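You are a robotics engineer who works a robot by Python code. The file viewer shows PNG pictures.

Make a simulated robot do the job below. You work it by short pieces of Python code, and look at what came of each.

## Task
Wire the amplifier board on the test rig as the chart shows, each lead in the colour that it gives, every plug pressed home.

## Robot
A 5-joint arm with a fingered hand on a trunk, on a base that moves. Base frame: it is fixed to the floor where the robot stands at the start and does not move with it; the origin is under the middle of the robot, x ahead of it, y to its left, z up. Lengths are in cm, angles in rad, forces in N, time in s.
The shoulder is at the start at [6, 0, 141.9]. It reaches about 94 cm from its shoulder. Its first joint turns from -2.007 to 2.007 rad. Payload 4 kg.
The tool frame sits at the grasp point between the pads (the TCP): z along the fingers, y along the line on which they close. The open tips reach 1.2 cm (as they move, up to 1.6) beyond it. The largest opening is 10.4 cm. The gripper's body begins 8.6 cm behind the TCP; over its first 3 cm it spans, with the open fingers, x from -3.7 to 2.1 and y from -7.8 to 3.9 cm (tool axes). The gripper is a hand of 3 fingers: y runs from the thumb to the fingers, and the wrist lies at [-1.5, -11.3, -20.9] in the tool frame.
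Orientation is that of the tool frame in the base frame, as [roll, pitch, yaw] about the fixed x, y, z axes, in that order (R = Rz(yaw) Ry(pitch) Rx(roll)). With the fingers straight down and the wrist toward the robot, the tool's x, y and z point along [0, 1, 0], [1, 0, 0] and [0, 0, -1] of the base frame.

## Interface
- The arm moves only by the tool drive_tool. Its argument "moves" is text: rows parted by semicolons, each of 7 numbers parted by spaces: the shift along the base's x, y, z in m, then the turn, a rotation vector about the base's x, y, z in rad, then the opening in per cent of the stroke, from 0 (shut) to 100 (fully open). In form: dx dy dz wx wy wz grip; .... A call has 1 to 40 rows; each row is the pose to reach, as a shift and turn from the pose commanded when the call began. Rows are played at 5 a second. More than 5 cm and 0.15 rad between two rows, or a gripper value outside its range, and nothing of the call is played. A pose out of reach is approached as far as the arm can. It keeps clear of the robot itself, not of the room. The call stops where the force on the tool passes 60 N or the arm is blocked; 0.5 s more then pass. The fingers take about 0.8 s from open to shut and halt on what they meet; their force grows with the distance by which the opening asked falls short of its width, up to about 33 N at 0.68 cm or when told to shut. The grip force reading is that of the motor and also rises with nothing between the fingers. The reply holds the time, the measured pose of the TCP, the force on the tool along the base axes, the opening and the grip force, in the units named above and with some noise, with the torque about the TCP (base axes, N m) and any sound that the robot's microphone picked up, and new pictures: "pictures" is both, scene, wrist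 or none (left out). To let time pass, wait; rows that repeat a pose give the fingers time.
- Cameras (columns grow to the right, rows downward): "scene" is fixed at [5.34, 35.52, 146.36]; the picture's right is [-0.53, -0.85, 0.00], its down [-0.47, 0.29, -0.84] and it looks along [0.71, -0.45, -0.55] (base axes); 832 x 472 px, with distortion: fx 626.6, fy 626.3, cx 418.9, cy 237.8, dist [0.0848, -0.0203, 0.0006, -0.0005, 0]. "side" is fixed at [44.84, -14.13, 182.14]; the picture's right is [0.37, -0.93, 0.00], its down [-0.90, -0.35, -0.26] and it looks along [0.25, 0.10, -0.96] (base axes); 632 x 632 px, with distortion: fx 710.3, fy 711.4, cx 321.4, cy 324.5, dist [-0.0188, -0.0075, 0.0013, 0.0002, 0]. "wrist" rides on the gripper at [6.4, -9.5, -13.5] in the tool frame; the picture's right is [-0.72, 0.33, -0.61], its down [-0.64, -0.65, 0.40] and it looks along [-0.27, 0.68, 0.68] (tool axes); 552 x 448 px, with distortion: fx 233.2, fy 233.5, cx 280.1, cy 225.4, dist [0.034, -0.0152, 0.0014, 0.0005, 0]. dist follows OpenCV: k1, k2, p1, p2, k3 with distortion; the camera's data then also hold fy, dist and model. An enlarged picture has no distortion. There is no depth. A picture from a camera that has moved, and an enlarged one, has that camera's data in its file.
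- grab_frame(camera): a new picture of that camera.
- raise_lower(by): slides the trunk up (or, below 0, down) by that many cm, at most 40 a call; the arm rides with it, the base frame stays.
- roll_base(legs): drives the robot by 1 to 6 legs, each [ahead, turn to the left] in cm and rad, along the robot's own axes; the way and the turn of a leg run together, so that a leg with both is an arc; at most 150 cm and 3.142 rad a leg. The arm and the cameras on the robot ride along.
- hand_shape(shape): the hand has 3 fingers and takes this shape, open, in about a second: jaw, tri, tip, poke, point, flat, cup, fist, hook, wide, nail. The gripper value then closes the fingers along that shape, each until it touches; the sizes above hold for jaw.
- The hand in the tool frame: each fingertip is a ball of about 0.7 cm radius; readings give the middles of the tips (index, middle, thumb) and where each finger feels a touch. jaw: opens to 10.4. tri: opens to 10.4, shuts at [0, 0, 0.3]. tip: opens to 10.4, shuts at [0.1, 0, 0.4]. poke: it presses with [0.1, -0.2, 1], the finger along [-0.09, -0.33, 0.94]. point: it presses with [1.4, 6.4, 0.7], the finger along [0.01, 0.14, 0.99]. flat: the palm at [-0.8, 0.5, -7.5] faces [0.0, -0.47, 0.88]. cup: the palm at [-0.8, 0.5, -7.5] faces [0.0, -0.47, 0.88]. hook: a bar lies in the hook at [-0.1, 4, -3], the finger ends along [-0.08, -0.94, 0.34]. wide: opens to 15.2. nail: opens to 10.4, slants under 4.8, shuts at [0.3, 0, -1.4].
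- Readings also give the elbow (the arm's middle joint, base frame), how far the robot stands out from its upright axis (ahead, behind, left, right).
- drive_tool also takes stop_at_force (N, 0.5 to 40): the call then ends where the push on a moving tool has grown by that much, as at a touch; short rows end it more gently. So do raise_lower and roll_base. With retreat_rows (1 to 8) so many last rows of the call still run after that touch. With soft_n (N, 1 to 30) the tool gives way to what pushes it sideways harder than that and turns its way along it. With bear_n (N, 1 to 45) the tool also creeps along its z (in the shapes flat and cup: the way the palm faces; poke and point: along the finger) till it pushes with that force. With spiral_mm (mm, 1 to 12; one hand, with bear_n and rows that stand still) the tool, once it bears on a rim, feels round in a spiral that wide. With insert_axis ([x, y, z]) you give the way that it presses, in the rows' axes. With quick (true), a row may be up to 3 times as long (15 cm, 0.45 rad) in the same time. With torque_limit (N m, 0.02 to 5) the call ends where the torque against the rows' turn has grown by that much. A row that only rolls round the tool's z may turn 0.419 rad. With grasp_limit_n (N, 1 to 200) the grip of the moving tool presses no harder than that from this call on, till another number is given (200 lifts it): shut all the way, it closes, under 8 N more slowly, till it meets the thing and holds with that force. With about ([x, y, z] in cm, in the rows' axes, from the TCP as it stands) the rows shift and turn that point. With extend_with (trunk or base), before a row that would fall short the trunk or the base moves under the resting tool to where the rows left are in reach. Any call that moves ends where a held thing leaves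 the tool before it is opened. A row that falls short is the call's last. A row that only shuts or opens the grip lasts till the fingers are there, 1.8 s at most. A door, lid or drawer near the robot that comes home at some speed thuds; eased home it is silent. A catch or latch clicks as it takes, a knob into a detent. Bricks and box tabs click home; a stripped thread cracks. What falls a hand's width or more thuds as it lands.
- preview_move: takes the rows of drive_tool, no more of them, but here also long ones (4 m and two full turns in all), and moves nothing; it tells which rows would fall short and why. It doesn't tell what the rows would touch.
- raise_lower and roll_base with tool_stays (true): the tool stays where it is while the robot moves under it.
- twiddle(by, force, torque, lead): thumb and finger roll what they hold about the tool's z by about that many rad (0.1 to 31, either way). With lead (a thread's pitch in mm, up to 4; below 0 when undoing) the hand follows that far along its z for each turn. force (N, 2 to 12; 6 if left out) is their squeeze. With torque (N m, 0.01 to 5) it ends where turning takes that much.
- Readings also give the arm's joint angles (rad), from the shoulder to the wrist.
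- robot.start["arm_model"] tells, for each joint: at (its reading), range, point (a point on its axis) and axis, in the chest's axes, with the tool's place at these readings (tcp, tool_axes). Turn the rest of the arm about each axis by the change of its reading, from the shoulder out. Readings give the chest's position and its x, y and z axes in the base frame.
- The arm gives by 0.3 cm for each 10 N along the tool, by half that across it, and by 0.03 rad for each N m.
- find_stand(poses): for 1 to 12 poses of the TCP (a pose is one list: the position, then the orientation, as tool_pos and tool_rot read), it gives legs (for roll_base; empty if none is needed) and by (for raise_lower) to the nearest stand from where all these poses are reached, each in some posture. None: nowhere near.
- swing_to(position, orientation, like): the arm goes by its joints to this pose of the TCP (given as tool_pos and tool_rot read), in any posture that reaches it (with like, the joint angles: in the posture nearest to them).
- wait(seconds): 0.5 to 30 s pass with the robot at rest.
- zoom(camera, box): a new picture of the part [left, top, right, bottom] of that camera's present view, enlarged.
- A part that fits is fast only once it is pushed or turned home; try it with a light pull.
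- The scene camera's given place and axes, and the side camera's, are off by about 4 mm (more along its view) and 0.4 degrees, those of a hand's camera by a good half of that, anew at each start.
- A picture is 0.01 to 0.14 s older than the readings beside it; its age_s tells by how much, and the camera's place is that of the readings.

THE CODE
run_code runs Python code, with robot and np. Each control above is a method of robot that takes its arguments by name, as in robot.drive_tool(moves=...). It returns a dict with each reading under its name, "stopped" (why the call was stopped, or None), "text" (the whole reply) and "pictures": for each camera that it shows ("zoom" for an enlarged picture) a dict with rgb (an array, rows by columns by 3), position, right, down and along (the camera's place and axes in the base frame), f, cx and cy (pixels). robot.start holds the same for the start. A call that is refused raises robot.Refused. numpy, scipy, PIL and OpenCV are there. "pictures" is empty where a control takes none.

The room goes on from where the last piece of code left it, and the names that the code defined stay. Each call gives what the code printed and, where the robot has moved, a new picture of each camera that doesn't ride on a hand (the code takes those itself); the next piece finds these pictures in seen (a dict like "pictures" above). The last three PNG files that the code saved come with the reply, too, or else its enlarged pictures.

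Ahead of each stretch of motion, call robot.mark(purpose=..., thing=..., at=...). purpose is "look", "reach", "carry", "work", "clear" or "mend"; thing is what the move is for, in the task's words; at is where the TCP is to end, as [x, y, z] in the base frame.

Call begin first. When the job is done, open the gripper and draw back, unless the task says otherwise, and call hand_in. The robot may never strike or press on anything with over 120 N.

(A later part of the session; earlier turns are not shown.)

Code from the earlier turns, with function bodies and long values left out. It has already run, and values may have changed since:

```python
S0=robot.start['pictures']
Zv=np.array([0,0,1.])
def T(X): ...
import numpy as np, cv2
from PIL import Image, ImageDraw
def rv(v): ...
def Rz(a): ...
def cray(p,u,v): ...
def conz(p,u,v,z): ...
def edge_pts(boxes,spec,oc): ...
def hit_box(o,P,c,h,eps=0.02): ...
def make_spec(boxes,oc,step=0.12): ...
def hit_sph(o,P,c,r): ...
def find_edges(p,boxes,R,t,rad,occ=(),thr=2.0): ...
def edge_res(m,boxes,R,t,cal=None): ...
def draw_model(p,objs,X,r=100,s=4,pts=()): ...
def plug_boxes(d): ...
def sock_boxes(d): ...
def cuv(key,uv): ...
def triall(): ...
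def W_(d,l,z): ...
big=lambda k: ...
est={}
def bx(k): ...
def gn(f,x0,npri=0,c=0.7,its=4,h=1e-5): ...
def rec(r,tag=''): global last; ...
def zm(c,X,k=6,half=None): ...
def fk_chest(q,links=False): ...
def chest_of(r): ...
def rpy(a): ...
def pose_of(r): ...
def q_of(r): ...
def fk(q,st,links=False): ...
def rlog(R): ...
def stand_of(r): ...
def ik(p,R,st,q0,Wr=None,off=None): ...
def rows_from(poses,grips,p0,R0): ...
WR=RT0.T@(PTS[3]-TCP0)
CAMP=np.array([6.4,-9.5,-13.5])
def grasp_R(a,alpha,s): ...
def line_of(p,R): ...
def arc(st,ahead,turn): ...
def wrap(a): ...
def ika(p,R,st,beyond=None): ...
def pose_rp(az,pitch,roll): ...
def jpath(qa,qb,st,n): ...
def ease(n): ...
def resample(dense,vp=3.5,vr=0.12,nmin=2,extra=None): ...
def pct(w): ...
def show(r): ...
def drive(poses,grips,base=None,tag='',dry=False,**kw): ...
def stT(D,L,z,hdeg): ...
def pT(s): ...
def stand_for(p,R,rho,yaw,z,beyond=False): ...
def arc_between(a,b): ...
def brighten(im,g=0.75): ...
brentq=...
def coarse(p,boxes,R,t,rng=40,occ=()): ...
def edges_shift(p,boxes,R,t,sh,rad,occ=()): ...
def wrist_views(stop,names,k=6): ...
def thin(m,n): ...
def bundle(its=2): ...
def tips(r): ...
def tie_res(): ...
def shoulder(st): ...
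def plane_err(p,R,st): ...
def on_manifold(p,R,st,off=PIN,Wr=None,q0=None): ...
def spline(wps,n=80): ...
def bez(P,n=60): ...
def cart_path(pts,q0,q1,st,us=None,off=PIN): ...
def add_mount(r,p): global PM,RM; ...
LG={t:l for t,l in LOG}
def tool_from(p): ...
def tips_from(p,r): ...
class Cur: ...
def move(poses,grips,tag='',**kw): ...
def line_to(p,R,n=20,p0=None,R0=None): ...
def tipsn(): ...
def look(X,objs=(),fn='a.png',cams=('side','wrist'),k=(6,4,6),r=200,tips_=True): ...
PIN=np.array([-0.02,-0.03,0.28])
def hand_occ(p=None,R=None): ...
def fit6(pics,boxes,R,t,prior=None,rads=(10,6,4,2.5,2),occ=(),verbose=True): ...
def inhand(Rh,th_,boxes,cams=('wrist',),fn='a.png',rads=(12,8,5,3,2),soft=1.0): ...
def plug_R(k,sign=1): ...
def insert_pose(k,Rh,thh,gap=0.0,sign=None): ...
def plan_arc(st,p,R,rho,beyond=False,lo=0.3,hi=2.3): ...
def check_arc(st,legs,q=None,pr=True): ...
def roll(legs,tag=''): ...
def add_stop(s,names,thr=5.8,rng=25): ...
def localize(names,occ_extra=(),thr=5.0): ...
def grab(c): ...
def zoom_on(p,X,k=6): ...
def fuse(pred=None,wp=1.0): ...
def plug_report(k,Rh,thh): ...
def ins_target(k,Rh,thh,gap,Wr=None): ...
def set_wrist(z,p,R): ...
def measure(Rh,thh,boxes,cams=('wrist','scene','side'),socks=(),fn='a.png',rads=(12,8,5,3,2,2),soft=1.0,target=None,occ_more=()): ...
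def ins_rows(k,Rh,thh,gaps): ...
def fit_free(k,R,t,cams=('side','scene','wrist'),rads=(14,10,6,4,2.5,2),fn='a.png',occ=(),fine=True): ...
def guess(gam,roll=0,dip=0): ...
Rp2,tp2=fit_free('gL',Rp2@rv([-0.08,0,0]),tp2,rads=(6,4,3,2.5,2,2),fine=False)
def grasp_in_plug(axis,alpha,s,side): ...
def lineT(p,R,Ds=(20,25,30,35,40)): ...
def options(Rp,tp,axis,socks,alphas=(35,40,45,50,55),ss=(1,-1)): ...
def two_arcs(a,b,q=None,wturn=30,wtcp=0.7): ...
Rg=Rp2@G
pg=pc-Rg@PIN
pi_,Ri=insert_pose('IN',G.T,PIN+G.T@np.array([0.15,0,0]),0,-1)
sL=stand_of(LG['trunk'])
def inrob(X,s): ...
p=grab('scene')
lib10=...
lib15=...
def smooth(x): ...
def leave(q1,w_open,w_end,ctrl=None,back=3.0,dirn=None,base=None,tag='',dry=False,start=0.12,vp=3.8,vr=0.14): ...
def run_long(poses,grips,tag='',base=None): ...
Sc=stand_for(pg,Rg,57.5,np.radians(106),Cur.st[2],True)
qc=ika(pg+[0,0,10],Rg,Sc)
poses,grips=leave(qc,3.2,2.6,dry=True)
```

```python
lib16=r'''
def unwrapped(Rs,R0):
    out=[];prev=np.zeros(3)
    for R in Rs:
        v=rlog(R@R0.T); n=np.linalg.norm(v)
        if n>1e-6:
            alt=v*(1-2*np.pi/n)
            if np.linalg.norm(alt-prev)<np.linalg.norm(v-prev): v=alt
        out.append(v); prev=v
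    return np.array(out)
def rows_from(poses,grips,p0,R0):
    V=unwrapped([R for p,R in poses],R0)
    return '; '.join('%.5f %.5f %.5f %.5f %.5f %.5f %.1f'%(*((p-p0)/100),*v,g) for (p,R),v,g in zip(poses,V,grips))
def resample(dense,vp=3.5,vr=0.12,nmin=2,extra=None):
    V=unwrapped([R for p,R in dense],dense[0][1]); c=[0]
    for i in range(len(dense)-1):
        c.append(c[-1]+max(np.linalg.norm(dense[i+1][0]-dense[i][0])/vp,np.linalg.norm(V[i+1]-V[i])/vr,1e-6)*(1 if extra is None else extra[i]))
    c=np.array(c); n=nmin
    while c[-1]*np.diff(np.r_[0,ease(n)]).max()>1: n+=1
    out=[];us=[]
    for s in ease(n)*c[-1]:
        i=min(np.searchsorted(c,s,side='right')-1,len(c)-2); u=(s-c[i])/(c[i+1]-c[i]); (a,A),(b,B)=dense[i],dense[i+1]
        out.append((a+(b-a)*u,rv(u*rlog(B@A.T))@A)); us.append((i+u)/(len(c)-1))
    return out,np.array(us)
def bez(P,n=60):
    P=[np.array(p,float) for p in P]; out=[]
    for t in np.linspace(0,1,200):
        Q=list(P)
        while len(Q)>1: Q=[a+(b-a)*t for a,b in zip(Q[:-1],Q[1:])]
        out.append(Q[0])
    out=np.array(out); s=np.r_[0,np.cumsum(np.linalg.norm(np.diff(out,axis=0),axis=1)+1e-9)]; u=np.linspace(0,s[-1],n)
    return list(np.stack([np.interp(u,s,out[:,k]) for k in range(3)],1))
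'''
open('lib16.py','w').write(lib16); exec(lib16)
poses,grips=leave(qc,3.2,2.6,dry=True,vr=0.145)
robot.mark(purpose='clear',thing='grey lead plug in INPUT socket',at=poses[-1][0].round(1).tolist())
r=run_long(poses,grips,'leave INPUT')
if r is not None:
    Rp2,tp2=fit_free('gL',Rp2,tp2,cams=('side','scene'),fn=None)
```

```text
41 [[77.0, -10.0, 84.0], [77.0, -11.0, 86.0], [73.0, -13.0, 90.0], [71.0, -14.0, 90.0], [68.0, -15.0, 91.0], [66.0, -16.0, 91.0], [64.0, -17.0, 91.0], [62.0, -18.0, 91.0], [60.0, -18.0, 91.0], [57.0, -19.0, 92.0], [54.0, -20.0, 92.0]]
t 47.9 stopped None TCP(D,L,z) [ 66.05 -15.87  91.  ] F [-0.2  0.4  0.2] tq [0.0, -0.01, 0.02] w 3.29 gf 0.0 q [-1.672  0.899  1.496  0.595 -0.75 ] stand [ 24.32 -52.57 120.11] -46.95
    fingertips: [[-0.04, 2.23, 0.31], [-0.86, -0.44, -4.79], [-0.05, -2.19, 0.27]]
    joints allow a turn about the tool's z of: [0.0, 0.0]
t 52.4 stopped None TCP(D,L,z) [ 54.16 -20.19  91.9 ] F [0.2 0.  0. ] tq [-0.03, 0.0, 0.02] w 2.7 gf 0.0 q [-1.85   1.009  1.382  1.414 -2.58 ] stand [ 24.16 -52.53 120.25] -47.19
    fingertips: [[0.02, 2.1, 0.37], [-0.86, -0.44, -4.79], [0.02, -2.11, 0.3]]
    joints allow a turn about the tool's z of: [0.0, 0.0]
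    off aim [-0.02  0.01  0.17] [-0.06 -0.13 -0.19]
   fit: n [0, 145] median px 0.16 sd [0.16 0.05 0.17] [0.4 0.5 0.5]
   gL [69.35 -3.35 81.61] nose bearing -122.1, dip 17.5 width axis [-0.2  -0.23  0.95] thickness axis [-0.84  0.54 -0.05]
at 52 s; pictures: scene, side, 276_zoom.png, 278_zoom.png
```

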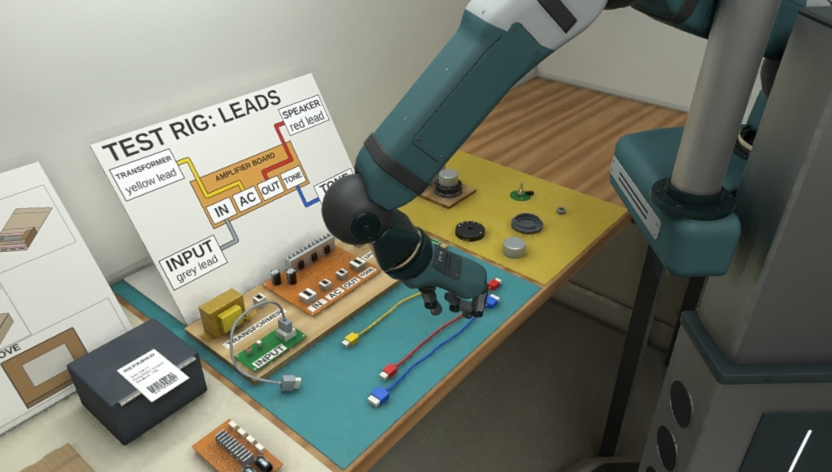

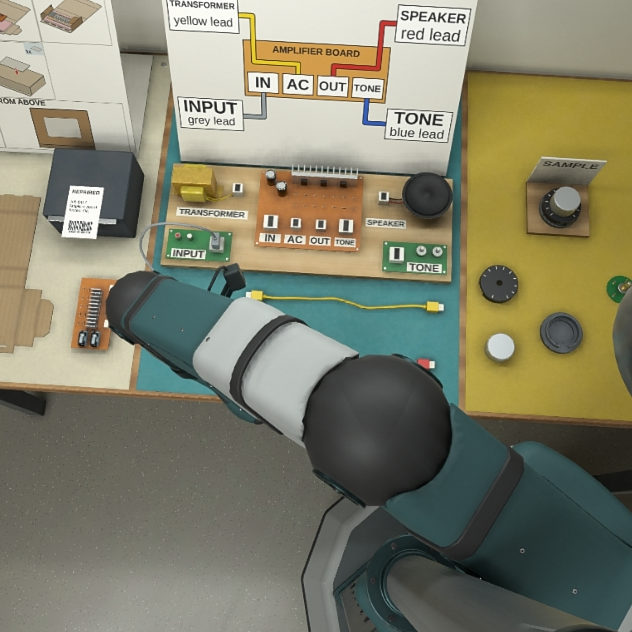

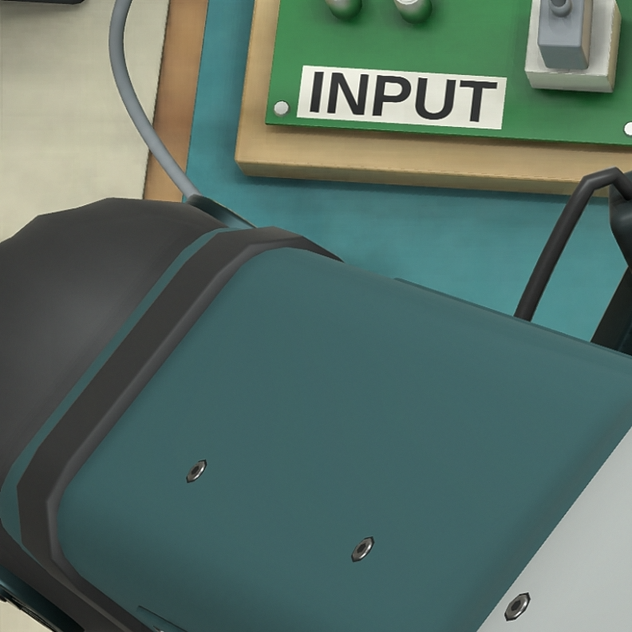

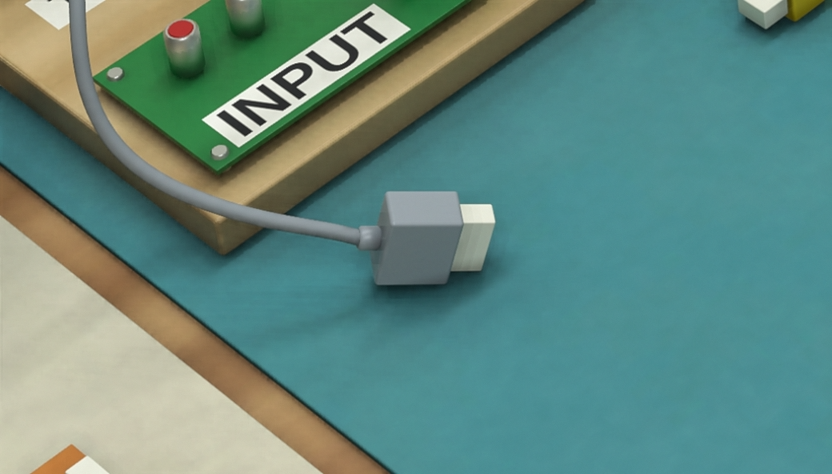

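```python
tp2=W_(69.58,-3.51,81.31)
zI=zm('scene',est['INPUT'][:3]+[0,0,0.7]); draw_model(zI,[],est['INPUT'][:3]+[0,0,0.7],100,4).save('b.png')
c,legs=two_arcs(Cur.st,Sc,Cur.q); print(np.round(legs,2)); check_arc(Cur.st,legs,Cur.q)
robot.mark(purpose='reach',thing='grey lead second plug',at=pg.round(1).tolist())
r=roll(legs,'to centre')
print('plane err',np.degrees(plane_err(pg,Rg,Cur.st)))
Rq,tq=fit_free('gL',Rp2,tp2,cams=('scene','wrist','side'))
```

```text
[[-42.92  -1.17]
 [-26.05   0.01]]
   end [  28.09   11.14  120.17 -113.48] clearance leg, mast-table, mast-table2 [ 9.5  6.6 22.5] [[56.0, -21.0], [57.0, -22.0], [58.0, -24.0], [59.0, -26.0], [59.0, -28.0], [61.0, -23.0], [63.0, -18.0], [66.0, -13.0], [68.0, -8.0], [70.0, -3.0]]
t 57.4 stopped None TCP(D,L,z) [69.49 -0.84 91.78] F [-0.8 -0.4  0.4] tq [-0.03, 0.01, 0.02] w 2.7 gf 0.1 q [-1.85   1.009  1.382  1.414 -2.58 ] stand [ 27.46  12.54 120.13] -111.99
    fingertips: [[0.02, 2.1, 0.37], [-0.86, -0.44, -4.79], [0.02, -2.11, 0.3]]
    cut short: leg 1
    wanted [  28.09   11.14  120.17 -113.48] got [  27.46   12.56  120.17 -112.  ]
plane err -1.2571423321820365
   fit: n [0, 161] median px 0.22 sd [0.11 0.15 0.49] [0.5 0.3 0.2]
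   fit: n [0, 71, 124] median px 0.39 sd [0.01 0.01 0.03] [0.4 0.3 0.3]
   gL [70.03 -3.32 80.22] nose bearing -123.0, dip 17.9 width axis [-0.27 -0.19  0.94] thickness axis [-0.81  0.57 -0.12]
at 57 s; pictures: scene, side, b.png, a.png
```

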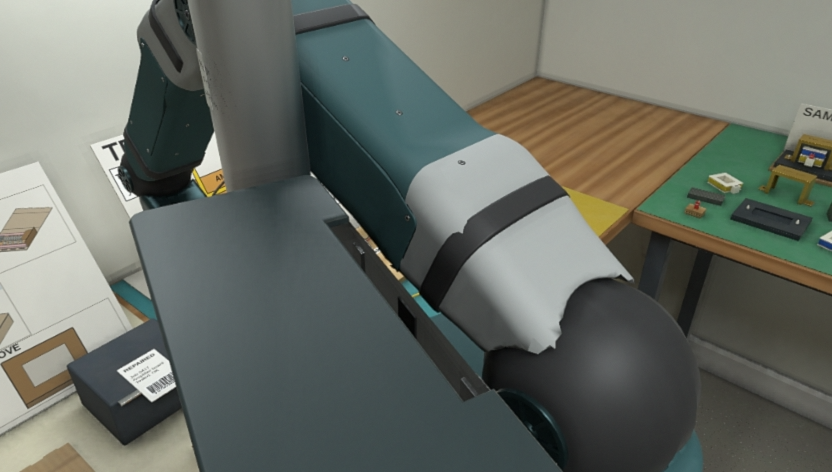

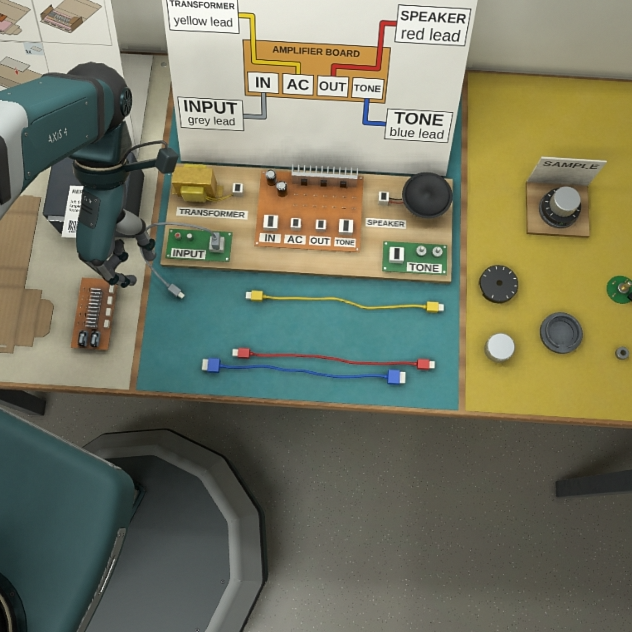

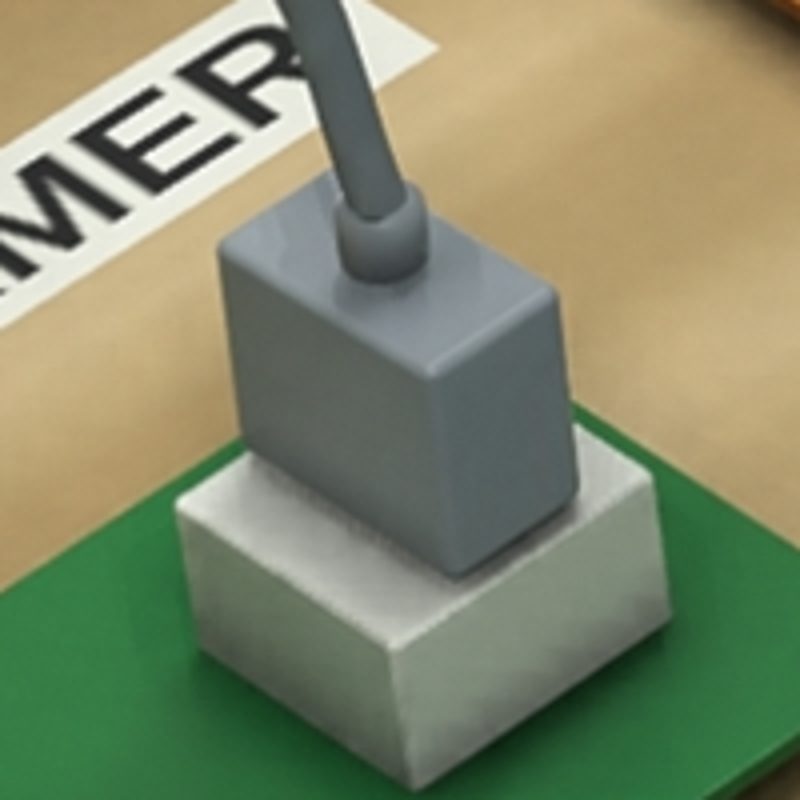

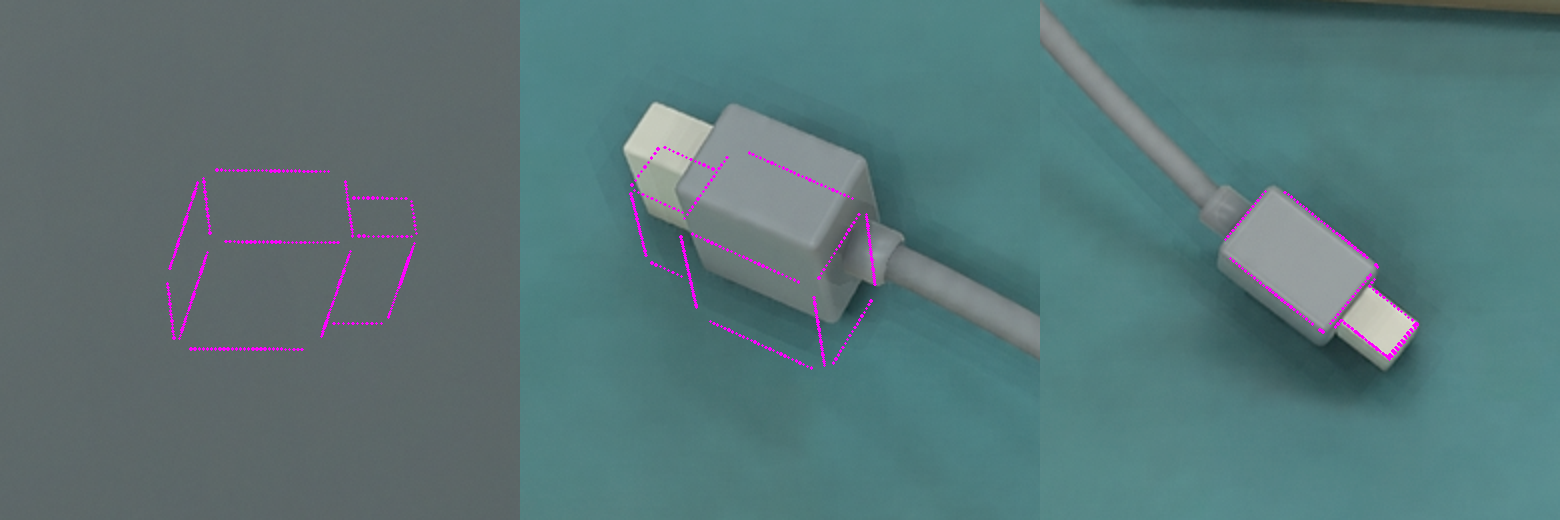

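```python
Rq,tq=fit_free('gL',Rp2,tp2,cams=('wrist','side'),rads=(10,6,4,2.5,2),fn=None)
lib17=r'''
def best_grasp(Rp,pc,axis,s,lo=20,hi=65):
    side=1 if Rp[2,3-axis]>0 else -1
    f=lambda al:(lambda R:plane_err(pc-R@PIN,R,Cur.st))(Rp@grasp_in_plug(axis,al,s,side))
    al=brentq(f,np.radians(lo),np.radians(hi)); G=grasp_in_plug(axis,al,s,side); print('   alpha',np.degrees(al).round(1)); return G,Rp@G
def approach(P1,R1,grip,ctrl=None,tag='',vp=2.5,**kw):
    (pp,Rp_),q1,e,er=on_manifold(P1,R1,Cur.st,PIN,q0=None)
    if abs(q1[4]-Cur.q[4])>np.pi: print('roll far',q1,Cur.q)
    P_=Cur.p+Cur.R@PIN
    dense,qs=cart_path(bez([P_]+list(ctrl or [])+[P1]),Cur.q.copy(),q1,Cur.st,smooth(np.linspace(0,1,60)/0.9))
    dense[0]=(Cur.p,Cur.R); poses,us=resample(dense,vp,0.135)
    return move(poses,grip,tag,**kw)
'''
open('lib17.py','w').write(lib17); exec(lib17)
pc=tq+Rq@np.array([-0.15,0,0])
G,Rg=best_grasp(Rq,pc,2,1); pi_,Ri=insert_pose('IN',G.T,PIN+G.T@np.array([0.15,0,0]),0,-1); print(lineT(pi_,Ri))
robot.mark(purpose='reach',thing='grey lead second plug',at=(pc-Rg@PIN).round(1).tolist())
r=approach(pc+[0,0,2.6],Rg,pct(2.6),[pc+[0,0,6]],'pre gL')
Rq,tq=fit_free('gL',Rq,tq,cams=('wrist','side'),rads=(10,6,4,2.5,2),fn=None)
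zs=look(tq+[0,0,1],[(bx('gL'),Rq,tq)],k=(5,2.5,6))
```

```text
fit: n [129, 155] median px 0.61 sd [0.   0.   0.01] [0.3 0.2 0.2]
   gL [69.7  -3.44 80.99] nose bearing -122.1, dip 17.2 width axis [-0.19 -0.23  0.95] thickness axis [-0.84  0.54 -0.04]
   alpha 35.5
az   42.7  wrist [ 64. -28.  98.] cam [ 66. -27.  87.] | (20,-69;60) (25,-65;54) (30,-60;47) (35,-55;40) (40,-51;33)
t 58.7 stopped None TCP(D,L,z) [69.88 -3.22 83.79] F [-0.5 -0.8  0.6] tq [0.01, -0.01, -0.03] w 2.7 gf 0.1 q [-1.796  1.216  1.229  1.374 -2.613] stand [ 27.43  12.62 120.08] -112.0
    fingertips: [[0.02, 2.1, 0.37], [-0.86, -0.44, -4.79], [0.02, -2.11, 0.3]]
    joints allow a turn about the tool's z of: [0.0, 0.0]
    off aim [ 0.07 -0.06 -0.05] [-0.04  0.12 -0.05]
   fit: n [85, 154] median px 0.38 sd [0.   0.   0.01] [0.3 0.2 0.2]
   gL [69.66 -3.48 81.12] nose bearing -121.6, dip 17.5 width axis [-0.19 -0.24  0.95] thickness axis [-0.85  0.53 -0.03]
at 59 s; pictures: scene, side, a.png
```

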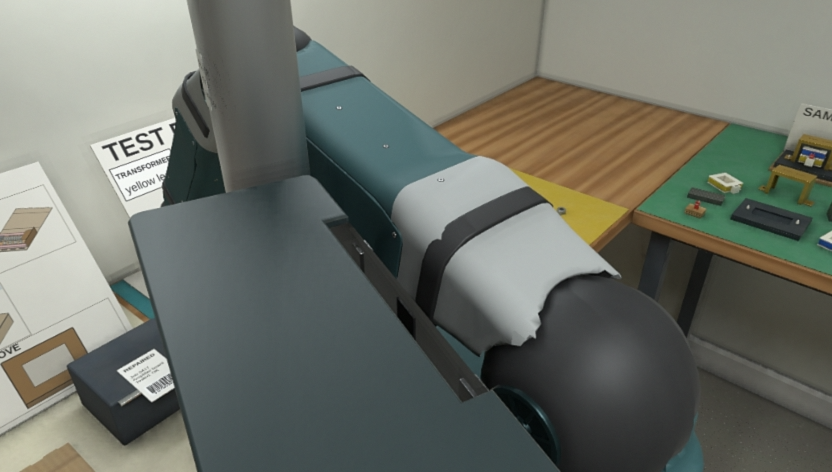

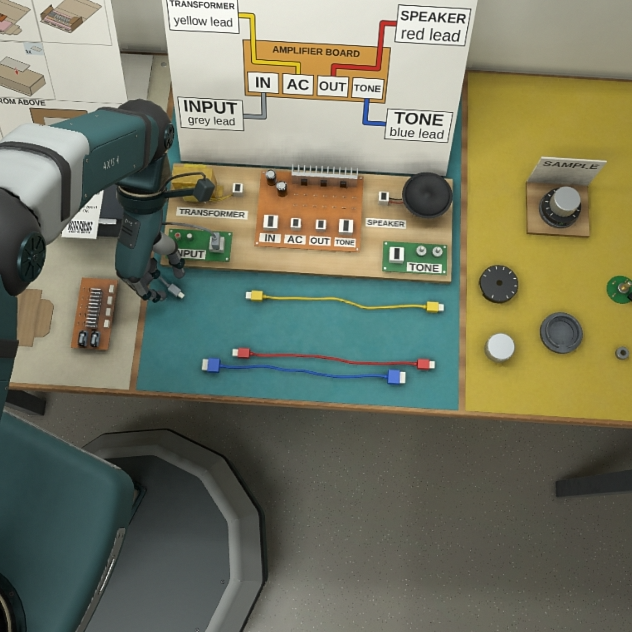

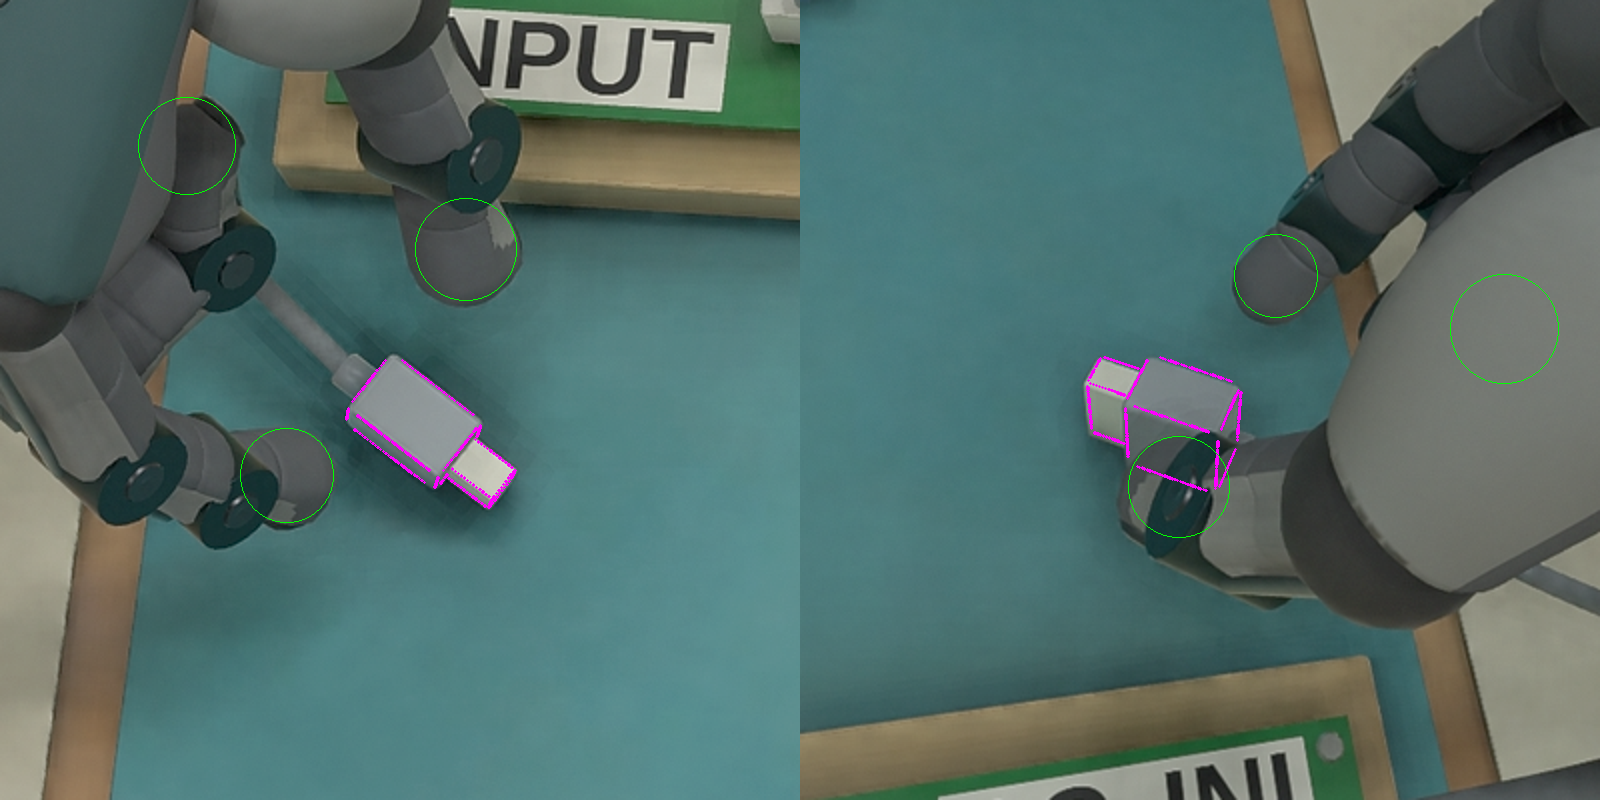

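```python
tq=W_(69.62,-3.5,81.26); pc=tq+Rq@np.array([-0.15,0,0])
G,Rg=best_grasp(Rq,pc,2,1)
poses,us=resample(line_to(pc-Rg@PIN,Rg),1.0,0.1); n=len(poses)
robot.mark(purpose='reach',thing='grey lead second plug',at=poses[-1][0].round(1).tolist())
r=move(poses+[poses[-1]]*4,[pct(2.6)]*n+[pct(1.9),pct(1.3),pct(0.8),0],'close gL')
Rh=Cur.R.T@Rq; thh=Cur.R.T@(tq-Cur.p)
Rh,thh=measure(Rh,thh,bx('gL'),cams=('wrist','side'))
```

```text
alpha 35.4
t 61.5 stopped None TCP(D,L,z) [69.63 -3.24 81.6 ] F [ 0.1 -0.1  0.3] tq [-0.02, 0.0, 0.02] w 1.38 gf 33.1 q [-1.796  1.26   1.211  1.342 -2.625] stand [ 27.33  12.51 120.11] -111.95
    mean force: [0.15, 0.0, -0.02]
    fingertips: [[0.18, 1.0, 0.19], [-0.83, -0.31, -5.78], [-0.01, -0.91, 0.16]]
    touch: [[0.14, 0.75, 0.2], -, [0.05, -0.4, 0.1]]
    joints allow a turn about the tool's z of: [0.0, 0.0]
    off aim [-0.07  0.05  0.07] [-0.09 -0.1  -0.06]
   fit n [('wrist', 76), ('side', 107)] [] px 0.13 tool moved [-0.07 -0.04 -0.03] in hand [0.02 0.05 0.36] turned [ 4.4 -2.2 -2.1] pinch in plug [-0.05  0.19  0.03]
at 62 s; pictures: scene, side, a.png
```

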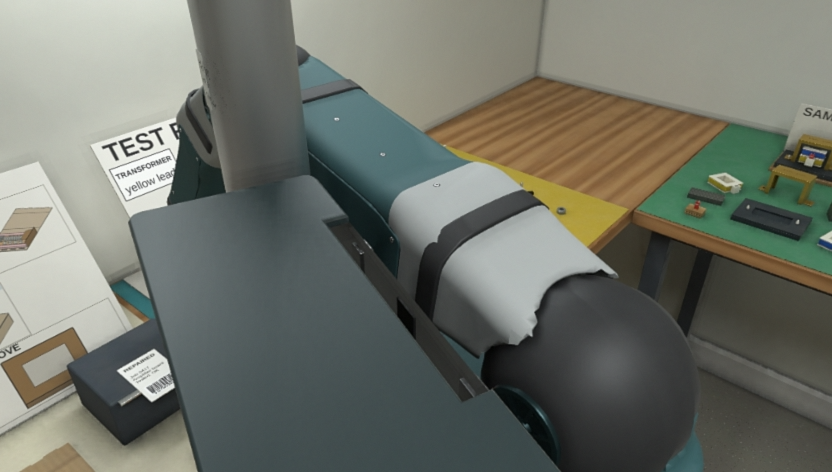

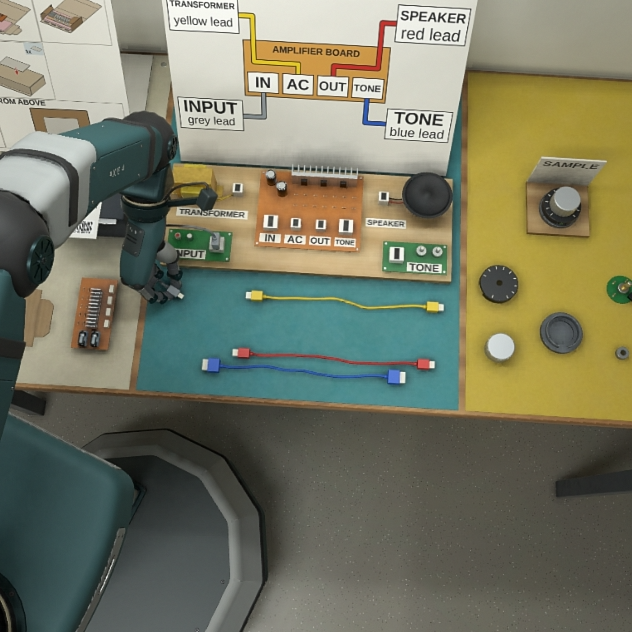

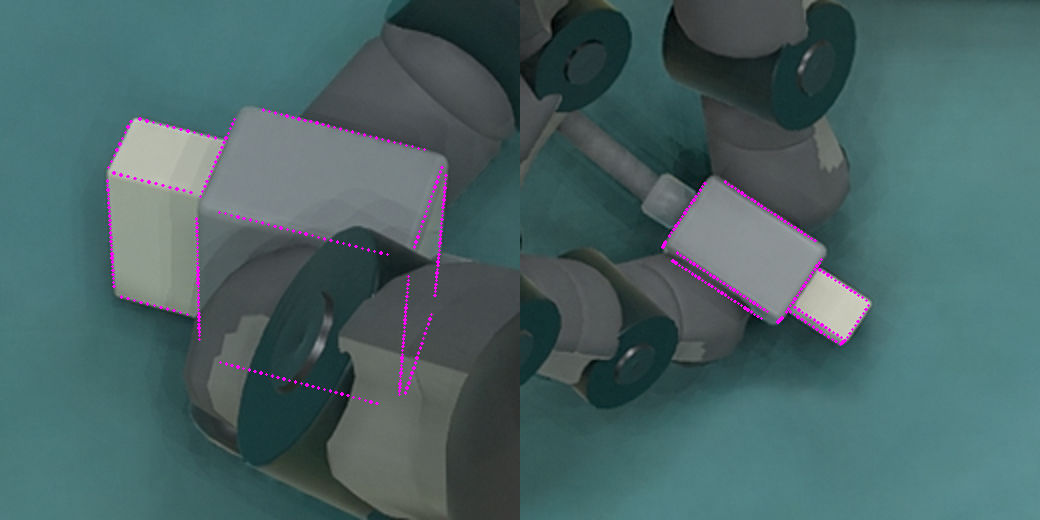

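```python
pi_,Ri=insert_pose('IN',Rh,thh,0,-1); print(lineT(pi_,Ri))
for rho2 in (40,43,46):
    s2,y,leg=plan_arc(Cur.st,pi_,Ri,rho2,hi=2.6); print(rho2,round(np.degrees(y)),np.round(leg,2),ika(pi_,Ri,s2).round(2)); check_arc(Cur.st,[leg])
s2,y,leg=plan_arc(Cur.st,pi_,Ri,43,hi=2.6)
for tgt in ([75,-18,90],[74,-20,90]):
    (a,B),qc,e,er=on_manifold(W_(*tgt),Ri,s2,PIN); print(qc.round(2),e,T(fk(qc,Cur.st)[0]).round(0)); check_arc(Cur.st,[leg],qc)
```

```text
az   47.2  wrist [ 65. -30.  98.] cam [ 66. -27.  87.] | (20,-79;67) (25,-74;59) (30,-68;52) (35,-63;45) (40,-57;37)
40 103 [70.19  0.99] [-1.79  1.09  1.93 -0.99 -1.08]
   end [ 34.68 -54.53 120.12 -55.41] clearance leg, mast-table, mast-table2 [ 0.6  9.3 20.2] 
43 106 [71.77  0.93] [-1.85  1.11  1.82 -0.91 -1.08]
   end [ 32.93 -56.54 120.12 -58.66] clearance leg, mast-table, mast-table2 [-0.5  9.3 19. ] 
46 109 [73.46  0.88] [-1.9   1.14  1.71 -0.83 -1.08]
   end [ 31.17 -58.58 120.12 -61.76] clearance leg, mast-table, mast-table2 [-1.4  9.4 17.7] 
[-1.91  0.92  2.06 -0.96 -1.05] 0.00036890208211046594 [83.  2. 90.]
   end [ 32.93 -56.54 120.12 -58.66] clearance leg, mast-table, mast-table2 [-0.5  9.3 19. ] [[80.0, -1.0], [78.0, -5.0], [76.0, -9.0], [75.0, -14.0], [75.0, -18.0]]
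[-1.9   0.91  2.13 -1.01 -1.05] 0.0003296845158683593 [81.  2. 90.]
   end [ 32.93 -56.54 120.12 -58.66] clearance leg, mast-table, mast-table2 [-0.5  9.3 19. ] [[78.0, -2.0], [76.0, -6.0], [74.0, -11.0], [74.0, -15.0], [74.0, -20.0]]
at 62 s; pictures: none, as the robot has not moved
```

```python
lib10=lib10.replace("min(np.hypot(*(c-l)) for l in LEGS)-32.7","min(base_gap(c,h,l) for l in LEGS)")
lib10+='''
def base_gap(c,h,l):
    d=Rz(-h)[:2,:2]@(np.array(l)-c); n=np.hypot(*d); return n-1/np.hypot(d[0]/n/29.7,d[1]/n/33.5)
'''
exec(lib10)
s2,y,leg=plan_arc(Cur.st,pi_,Ri,36,hi=2.6); print(np.degrees(y),leg)
(a,B),qc,e,er=on_manifold(W_(75,-19,90),Ri,s2,PIN); print(qc.round(2),e,T(fk(qc,Cur.st)[0]).round(0)); check_arc(Cur.st,[leg],qc)
lib18=r'''
def lift_to(q1,ctrl=None,tag='',up=4.0,delay=0.15,vp=2.0,vr=0.135,dry=False):
    st=Cur.st; P_=Cur.p+Cur.R@PIN; p1,R1=fk(q1,st); P1=p1+R1@PIN
    pts=bez([P_,P_+[0,0,up]]+list(ctrl or [])+[P1]); us=smooth((np.linspace(0,1,60)-delay)/(1-delay))
    dense,qs=cart_path(pts,Cur.q.copy(),q1,st,us); dense[0]=(Cur.p,Cur.R)
    poses,uu=resample(dense,vp,vr,extra=np.r_[np.linspace(2,1,10),np.ones(60)])
    low=min(T(p+R@CAMP)[2] for p,R in poses); print('  ',len(poses),'rows; camera lowest',round(low,1),'wrist farthest D',round(max(T(p+R@WR)[0] for p,R in poses),1))
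    if dry: print(np.array([T(p) for p,R in poses])[::3].round(0).tolist()); return poses
    return run_long(poses,0,tag)
'''
open('lib18.py','w').write(lib18); exec(lib18)
poses=lift_to(qc,dry=True,up=7)
```

```text
97.9735574067745 (np.float64(68.25256791387413), np.float64(1.0670114081110258))
[-1.77  0.88  2.3  -1.16 -1.05] 0.00039693108878034457 [74. -5. 90.]
   end [ 37.01 -51.88 120.12 -50.81] clearance leg, mast-table, mast-table2 [ 4.9  8.  21.8] [[73.0, -8.0], [73.0, -10.0], [73.0, -13.0], [73.0, -16.0], [75.0, -19.0]]
   23 rows; camera lowest 92.7 wrist farthest D 82.7
[[70.0, -3.0, 82.0], [70.0, -3.0, 85.0], [70.0, -3.0, 86.0], [71.0, -4.0, 87.0], [71.0, -4.0, 88.0], [72.0, -4.0, 89.0], [73.0, -4.0, 89.0], [74.0, -5.0, 90.0]]
at 62 s; pictures: none, as the robot has not moved
```

```python
robot.mark(purpose='carry',thing='grey lead second plug',at=pi_.round(1).tolist())
r=run_long(poses,0,'lift gL')
Rh,thh=measure(Rh,thh,bx('gL'),cams=('wrist',))
pi_,Ri=insert_pose('IN',Rh,thh,0,-1); print(lineT(pi_,Ri))
for rho2 in (36,39,42):
    s2,y,leg=plan_arc(Cur.st,pi_,Ri,rho2,hi=2.6); print(rho2,round(np.degrees(y)),np.round(leg,2)); check_arc(Cur.st,[leg],Cur.q)
```

```text
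t 66.6 stopped None TCP(D,L,z) [74.29 -4.82 90.35] F [-0.4  0.7  0.1] tq [-0.01, 0.02, 0.04] w 1.26 gf 33.1 q [-1.766  0.881  2.307 -1.164 -1.052] stand [ 27.41  12.48 120.29] -111.99
    fingertips: [[0.18, 1.0, 0.19], [-0.73, -0.2, -5.87], [-0.01, -0.91, 0.16]]
    touch: [[0.09, 0.58, 0.22], -, [-0.02, -0.49, 0.07]]
    joints allow a turn about the tool's z of: [0.0, 0.0]
    off aim [ 0.02 -0.03  0.09] [-0.14 -0.07 -0.04]
   fit n [('wrist', 73)] [] px 0.18 tool moved [-0. -0.  0.] in hand [0.   0.04 0.42] turned [ 0.6  0.  -0.7] pinch in plug [-0.08  0.24  0.03]
az   47.5  wrist [ 65. -30.  98.] cam [ 66. -27.  87.] | (20,-80;67) (25,-74;59) (30,-69;52) (35,-63;45) (40,-58;37)
36 98 [68.61  1.06]
   end [ 37.11 -52.2  120.19 -50.97] clearance leg, mast-table, mast-table2 [ 4.6  7.9 21.5] [[73.0, -8.0], [73.0, -11.0], [73.0, -14.0], [74.0, -17.0], [75.0, -20.0]]
39 102 [70.07  1.  ]
   end [ 35.37 -54.19 120.19 -54.41] clearance leg, mast-table, mast-table2 [ 3.5  8.9 20.3] [[73.0, -9.0], [72.0, -12.0], [72.0, -16.0], [73.0, -20.0], [75.0, -24.0]]
42 105 [71.64  0.95]
   end [ 33.62 -56.21 120.19 -57.69] clearance leg, mast-table, mast-table2 [ 2.5  9.2 19.1] [[73.0, -9.0], [72.0, -14.0], [72.0, -19.0], [73.0, -24.0], [75.0, -28.0]]
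at 67 s; pictures: scene, side, a.png
```

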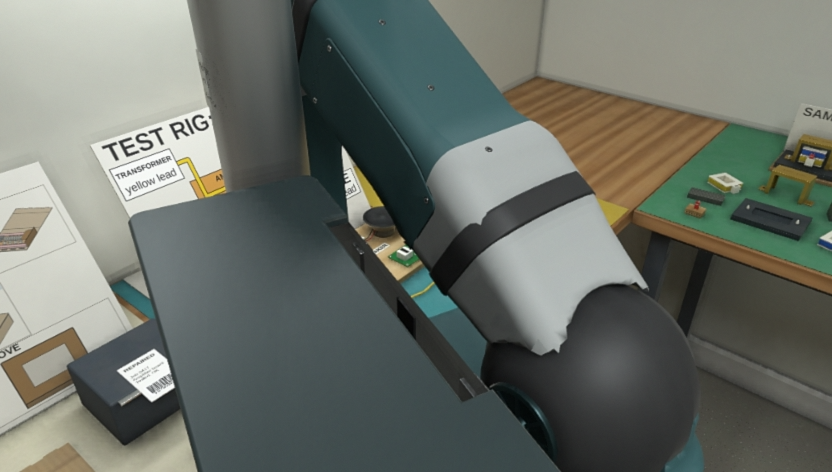

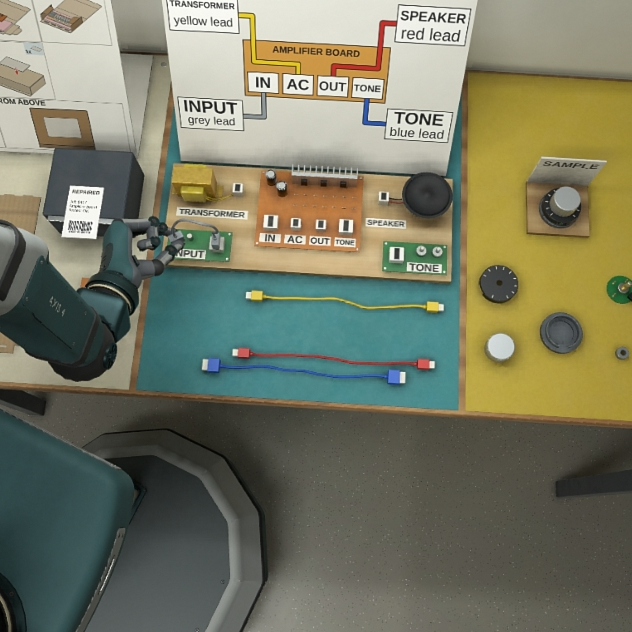

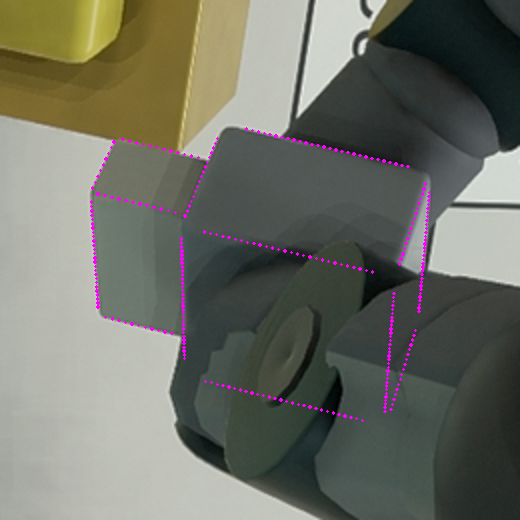

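```python
s2,y,leg=plan_arc(Cur.st,pi_,Ri,36,hi=2.6); leg=(leg[0]-0.7,leg[1]-0.005); check_arc(Cur.st,[leg],Cur.q)
robot.mark(purpose='carry',thing='grey lead second plug',at=pi_.round(1).tolist())
r=roll([leg],'to right')
Rh,thh=measure(Rh,thh,bx('gL'),cams=('wrist','scene'),socks=['IN','AC','TR'])
pi_,Ri=insert_pose('IN',Rh,thh,0,-1); print('plane err',np.degrees(plane_err(pi_,Ri,Cur.st)))
z=zm('scene',W_(78,-13,88),3); Image.fromarray(z['rgb']).save('b.png')
```

```text
end [ 36.85 -51.59 120.19 -51.26] clearance leg, mast-table, mast-table2 [ 5.2  8.1 22.1] [[73.0, -8.0], [73.0, -11.0], [73.0, -14.0], [74.0, -16.0], [75.0, -19.0]]
t 70.8 stopped None TCP(D,L,z) [ 74.76 -21.75  90.13] F [-0.3  0.2  1.3] tq [0.02, 0.01, 0.02] w 1.26 gf 32.7 q [-1.768  0.883  2.306 -1.162 -1.052] stand [ 35.39 -52.46 120.19] -53.88
    fingertips: [[0.18, 1.0, 0.19], [-0.73, -0.2, -5.87], [0.1, -0.9, 0.1]]
    touch: [[0.07, 0.62, 0.19], -, [0.09, -0.46, 0.09]]
    cut short: leg 1
    wanted [ 36.85 -51.59 120.19 -51.26] got [ 35.35 -52.47 120.26 -53.84]
   fit n [('wrist', 67), ('scene', 43)] ['IN', 'AC', 'TR'] px 0.17 tool moved [-0.    0.01 -0.03] in hand [0.02 0.05 0.45] turned [-0.3  0.9  0.2] pinch in plug [-0.08  0.31  0.02]
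plane err -0.7928923222189027
at 71 s; pictures: scene, side, a.png, b.png
```

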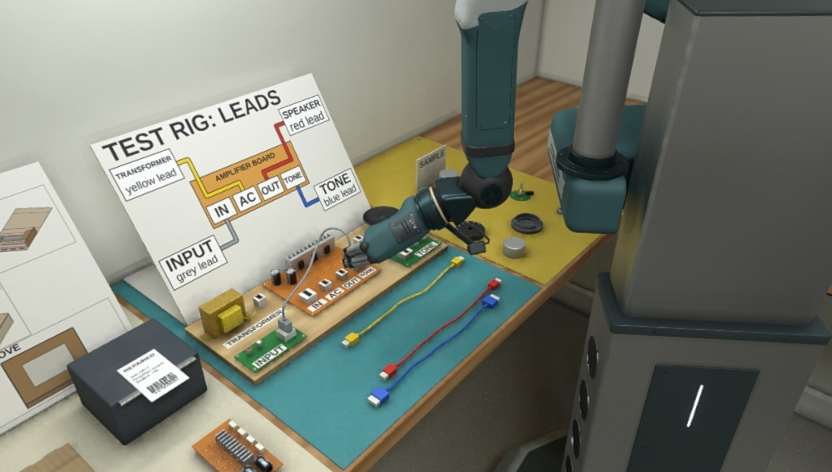

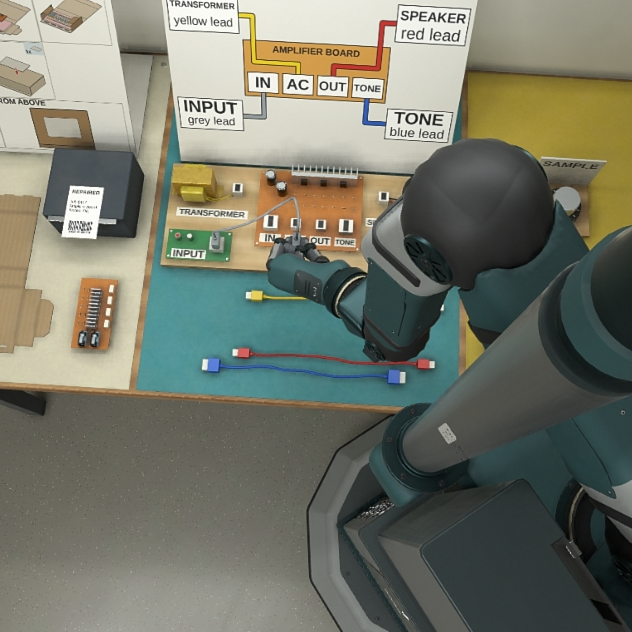

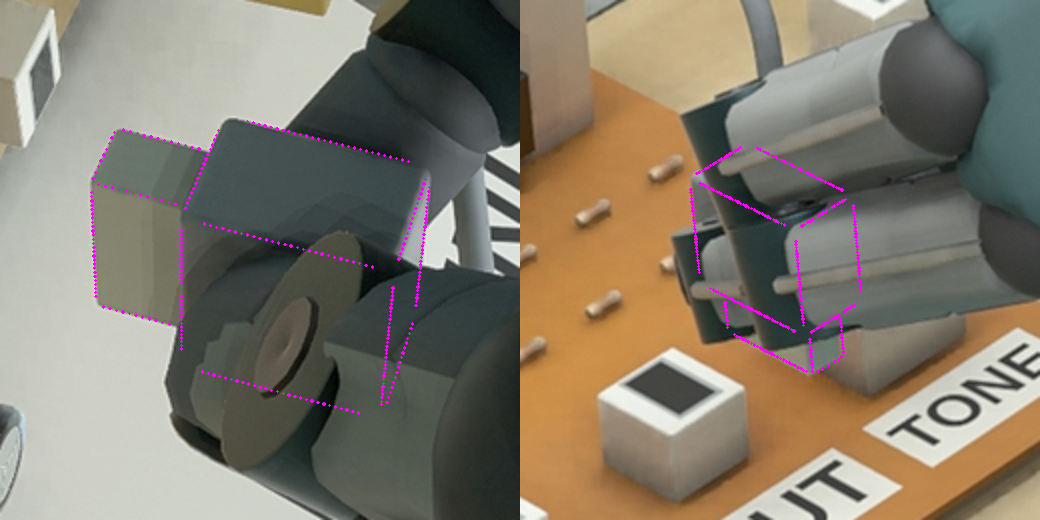

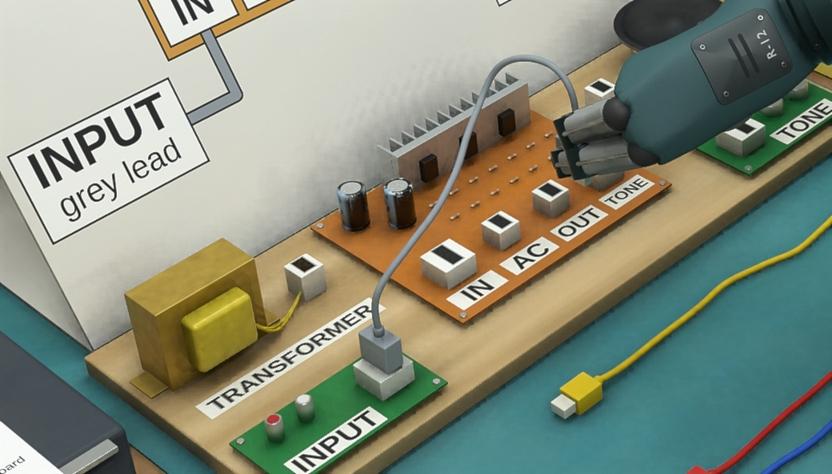

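```python
lib10=lib10.replace("if sign is None: sign=1 if Rh[1,1]>0 else -1","if sign is None: sign=max((1,-1),key=lambda s:(plug_R(k,s)@Rh.T@RAX)@Dv)"); exec(lib10)
lib19=r'''
def hover(k,Rh,thh,gap=0.8,up=4.0,ctrl=None,vp=2.0):
    (ph,Rv_),q1,er=ins_target(k,Rh,thh,gap); print('   left over deg',np.degrees(T(er)).round(1),'q',q1.round(2))
    P_=Cur.p+Cur.R@PIN; Pt=ph+Rv_@PIN
    dense,qs=cart_path(bez([P_]+list(ctrl or [])+[Pt+[0,0,up],Pt]),Cur.q.copy(),q1,Cur.st,smooth(np.linspace(0,1,60)/0.88)); dense[0]=(Cur.p,Cur.R)
    poses,us=resample(dense,vp,0.135,extra=np.r_[np.ones(49),np.linspace(1,2,10)])
    return move(poses,0,'hover '+k)
'''
open('lib19.py','w').write(lib19); exec(lib19)
robot.mark(purpose='carry',thing='grey lead second plug',at=pi_.round(1).tolist())
r=hover('IN',Rh,thh)
Rh,thh=measure(Rh,thh,bx('gL'),cams=('wrist','side'),socks=['IN','AC','TR'],target='IN',fn=None)
zs=look(est['IN'][:3]+[0,0,1],[(bx('gL'),Cur.R@Rh,Cur.p+Cur.R@thh),(bx('IN'),Rz(est['IN'][3]),est['IN'][:3])],tips_=False)
```

```text
left over deg [-0.2 -0.2 -0.4] q [-1.75  1.07  2.01 -1.07 -1.09]
t 72.9 stopped None TCP(D,L,z) [ 80.46 -17.27  85.62] F [ 0.2  0.7 -0.2] tq [0.02, -0.02, 0.02] w 1.2 gf 33.1 q [-1.747  1.061  2.011 -1.063 -1.086] stand [ 35.36 -52.51 120.12] -53.73
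    fingertips: [[0.18, 1.0, 0.19], [-0.73, -0.2, -5.87], [0.1, -0.9, 0.1]]
    touch: [[0.11, 0.65, 0.17], -, [0.09, -0.56, 0.12]]
    joints allow a turn about the tool's z of: [0.0, 0.0]
    off aim [ 0.01 -0.06 -0.01] [-0.02  0.1   0.01]
   fit n [('wrist', 67), ('side', 71)] ['IN', 'AC', 'TR'] px 0.22 tool moved [-0.01  0.01  0.06] in hand [0.02 0.03 0.42] turned [-0.2 -0.9  0.7] pinch in plug [-0.07  0.29  0.04]
   tip minus socket (D,L,z) [ 0.01 -0.05  0.86] turn off (about D,L,z) deg [ 0.5 -1.  -0.7]
at 73 s; pictures: scene, side, a.png
```

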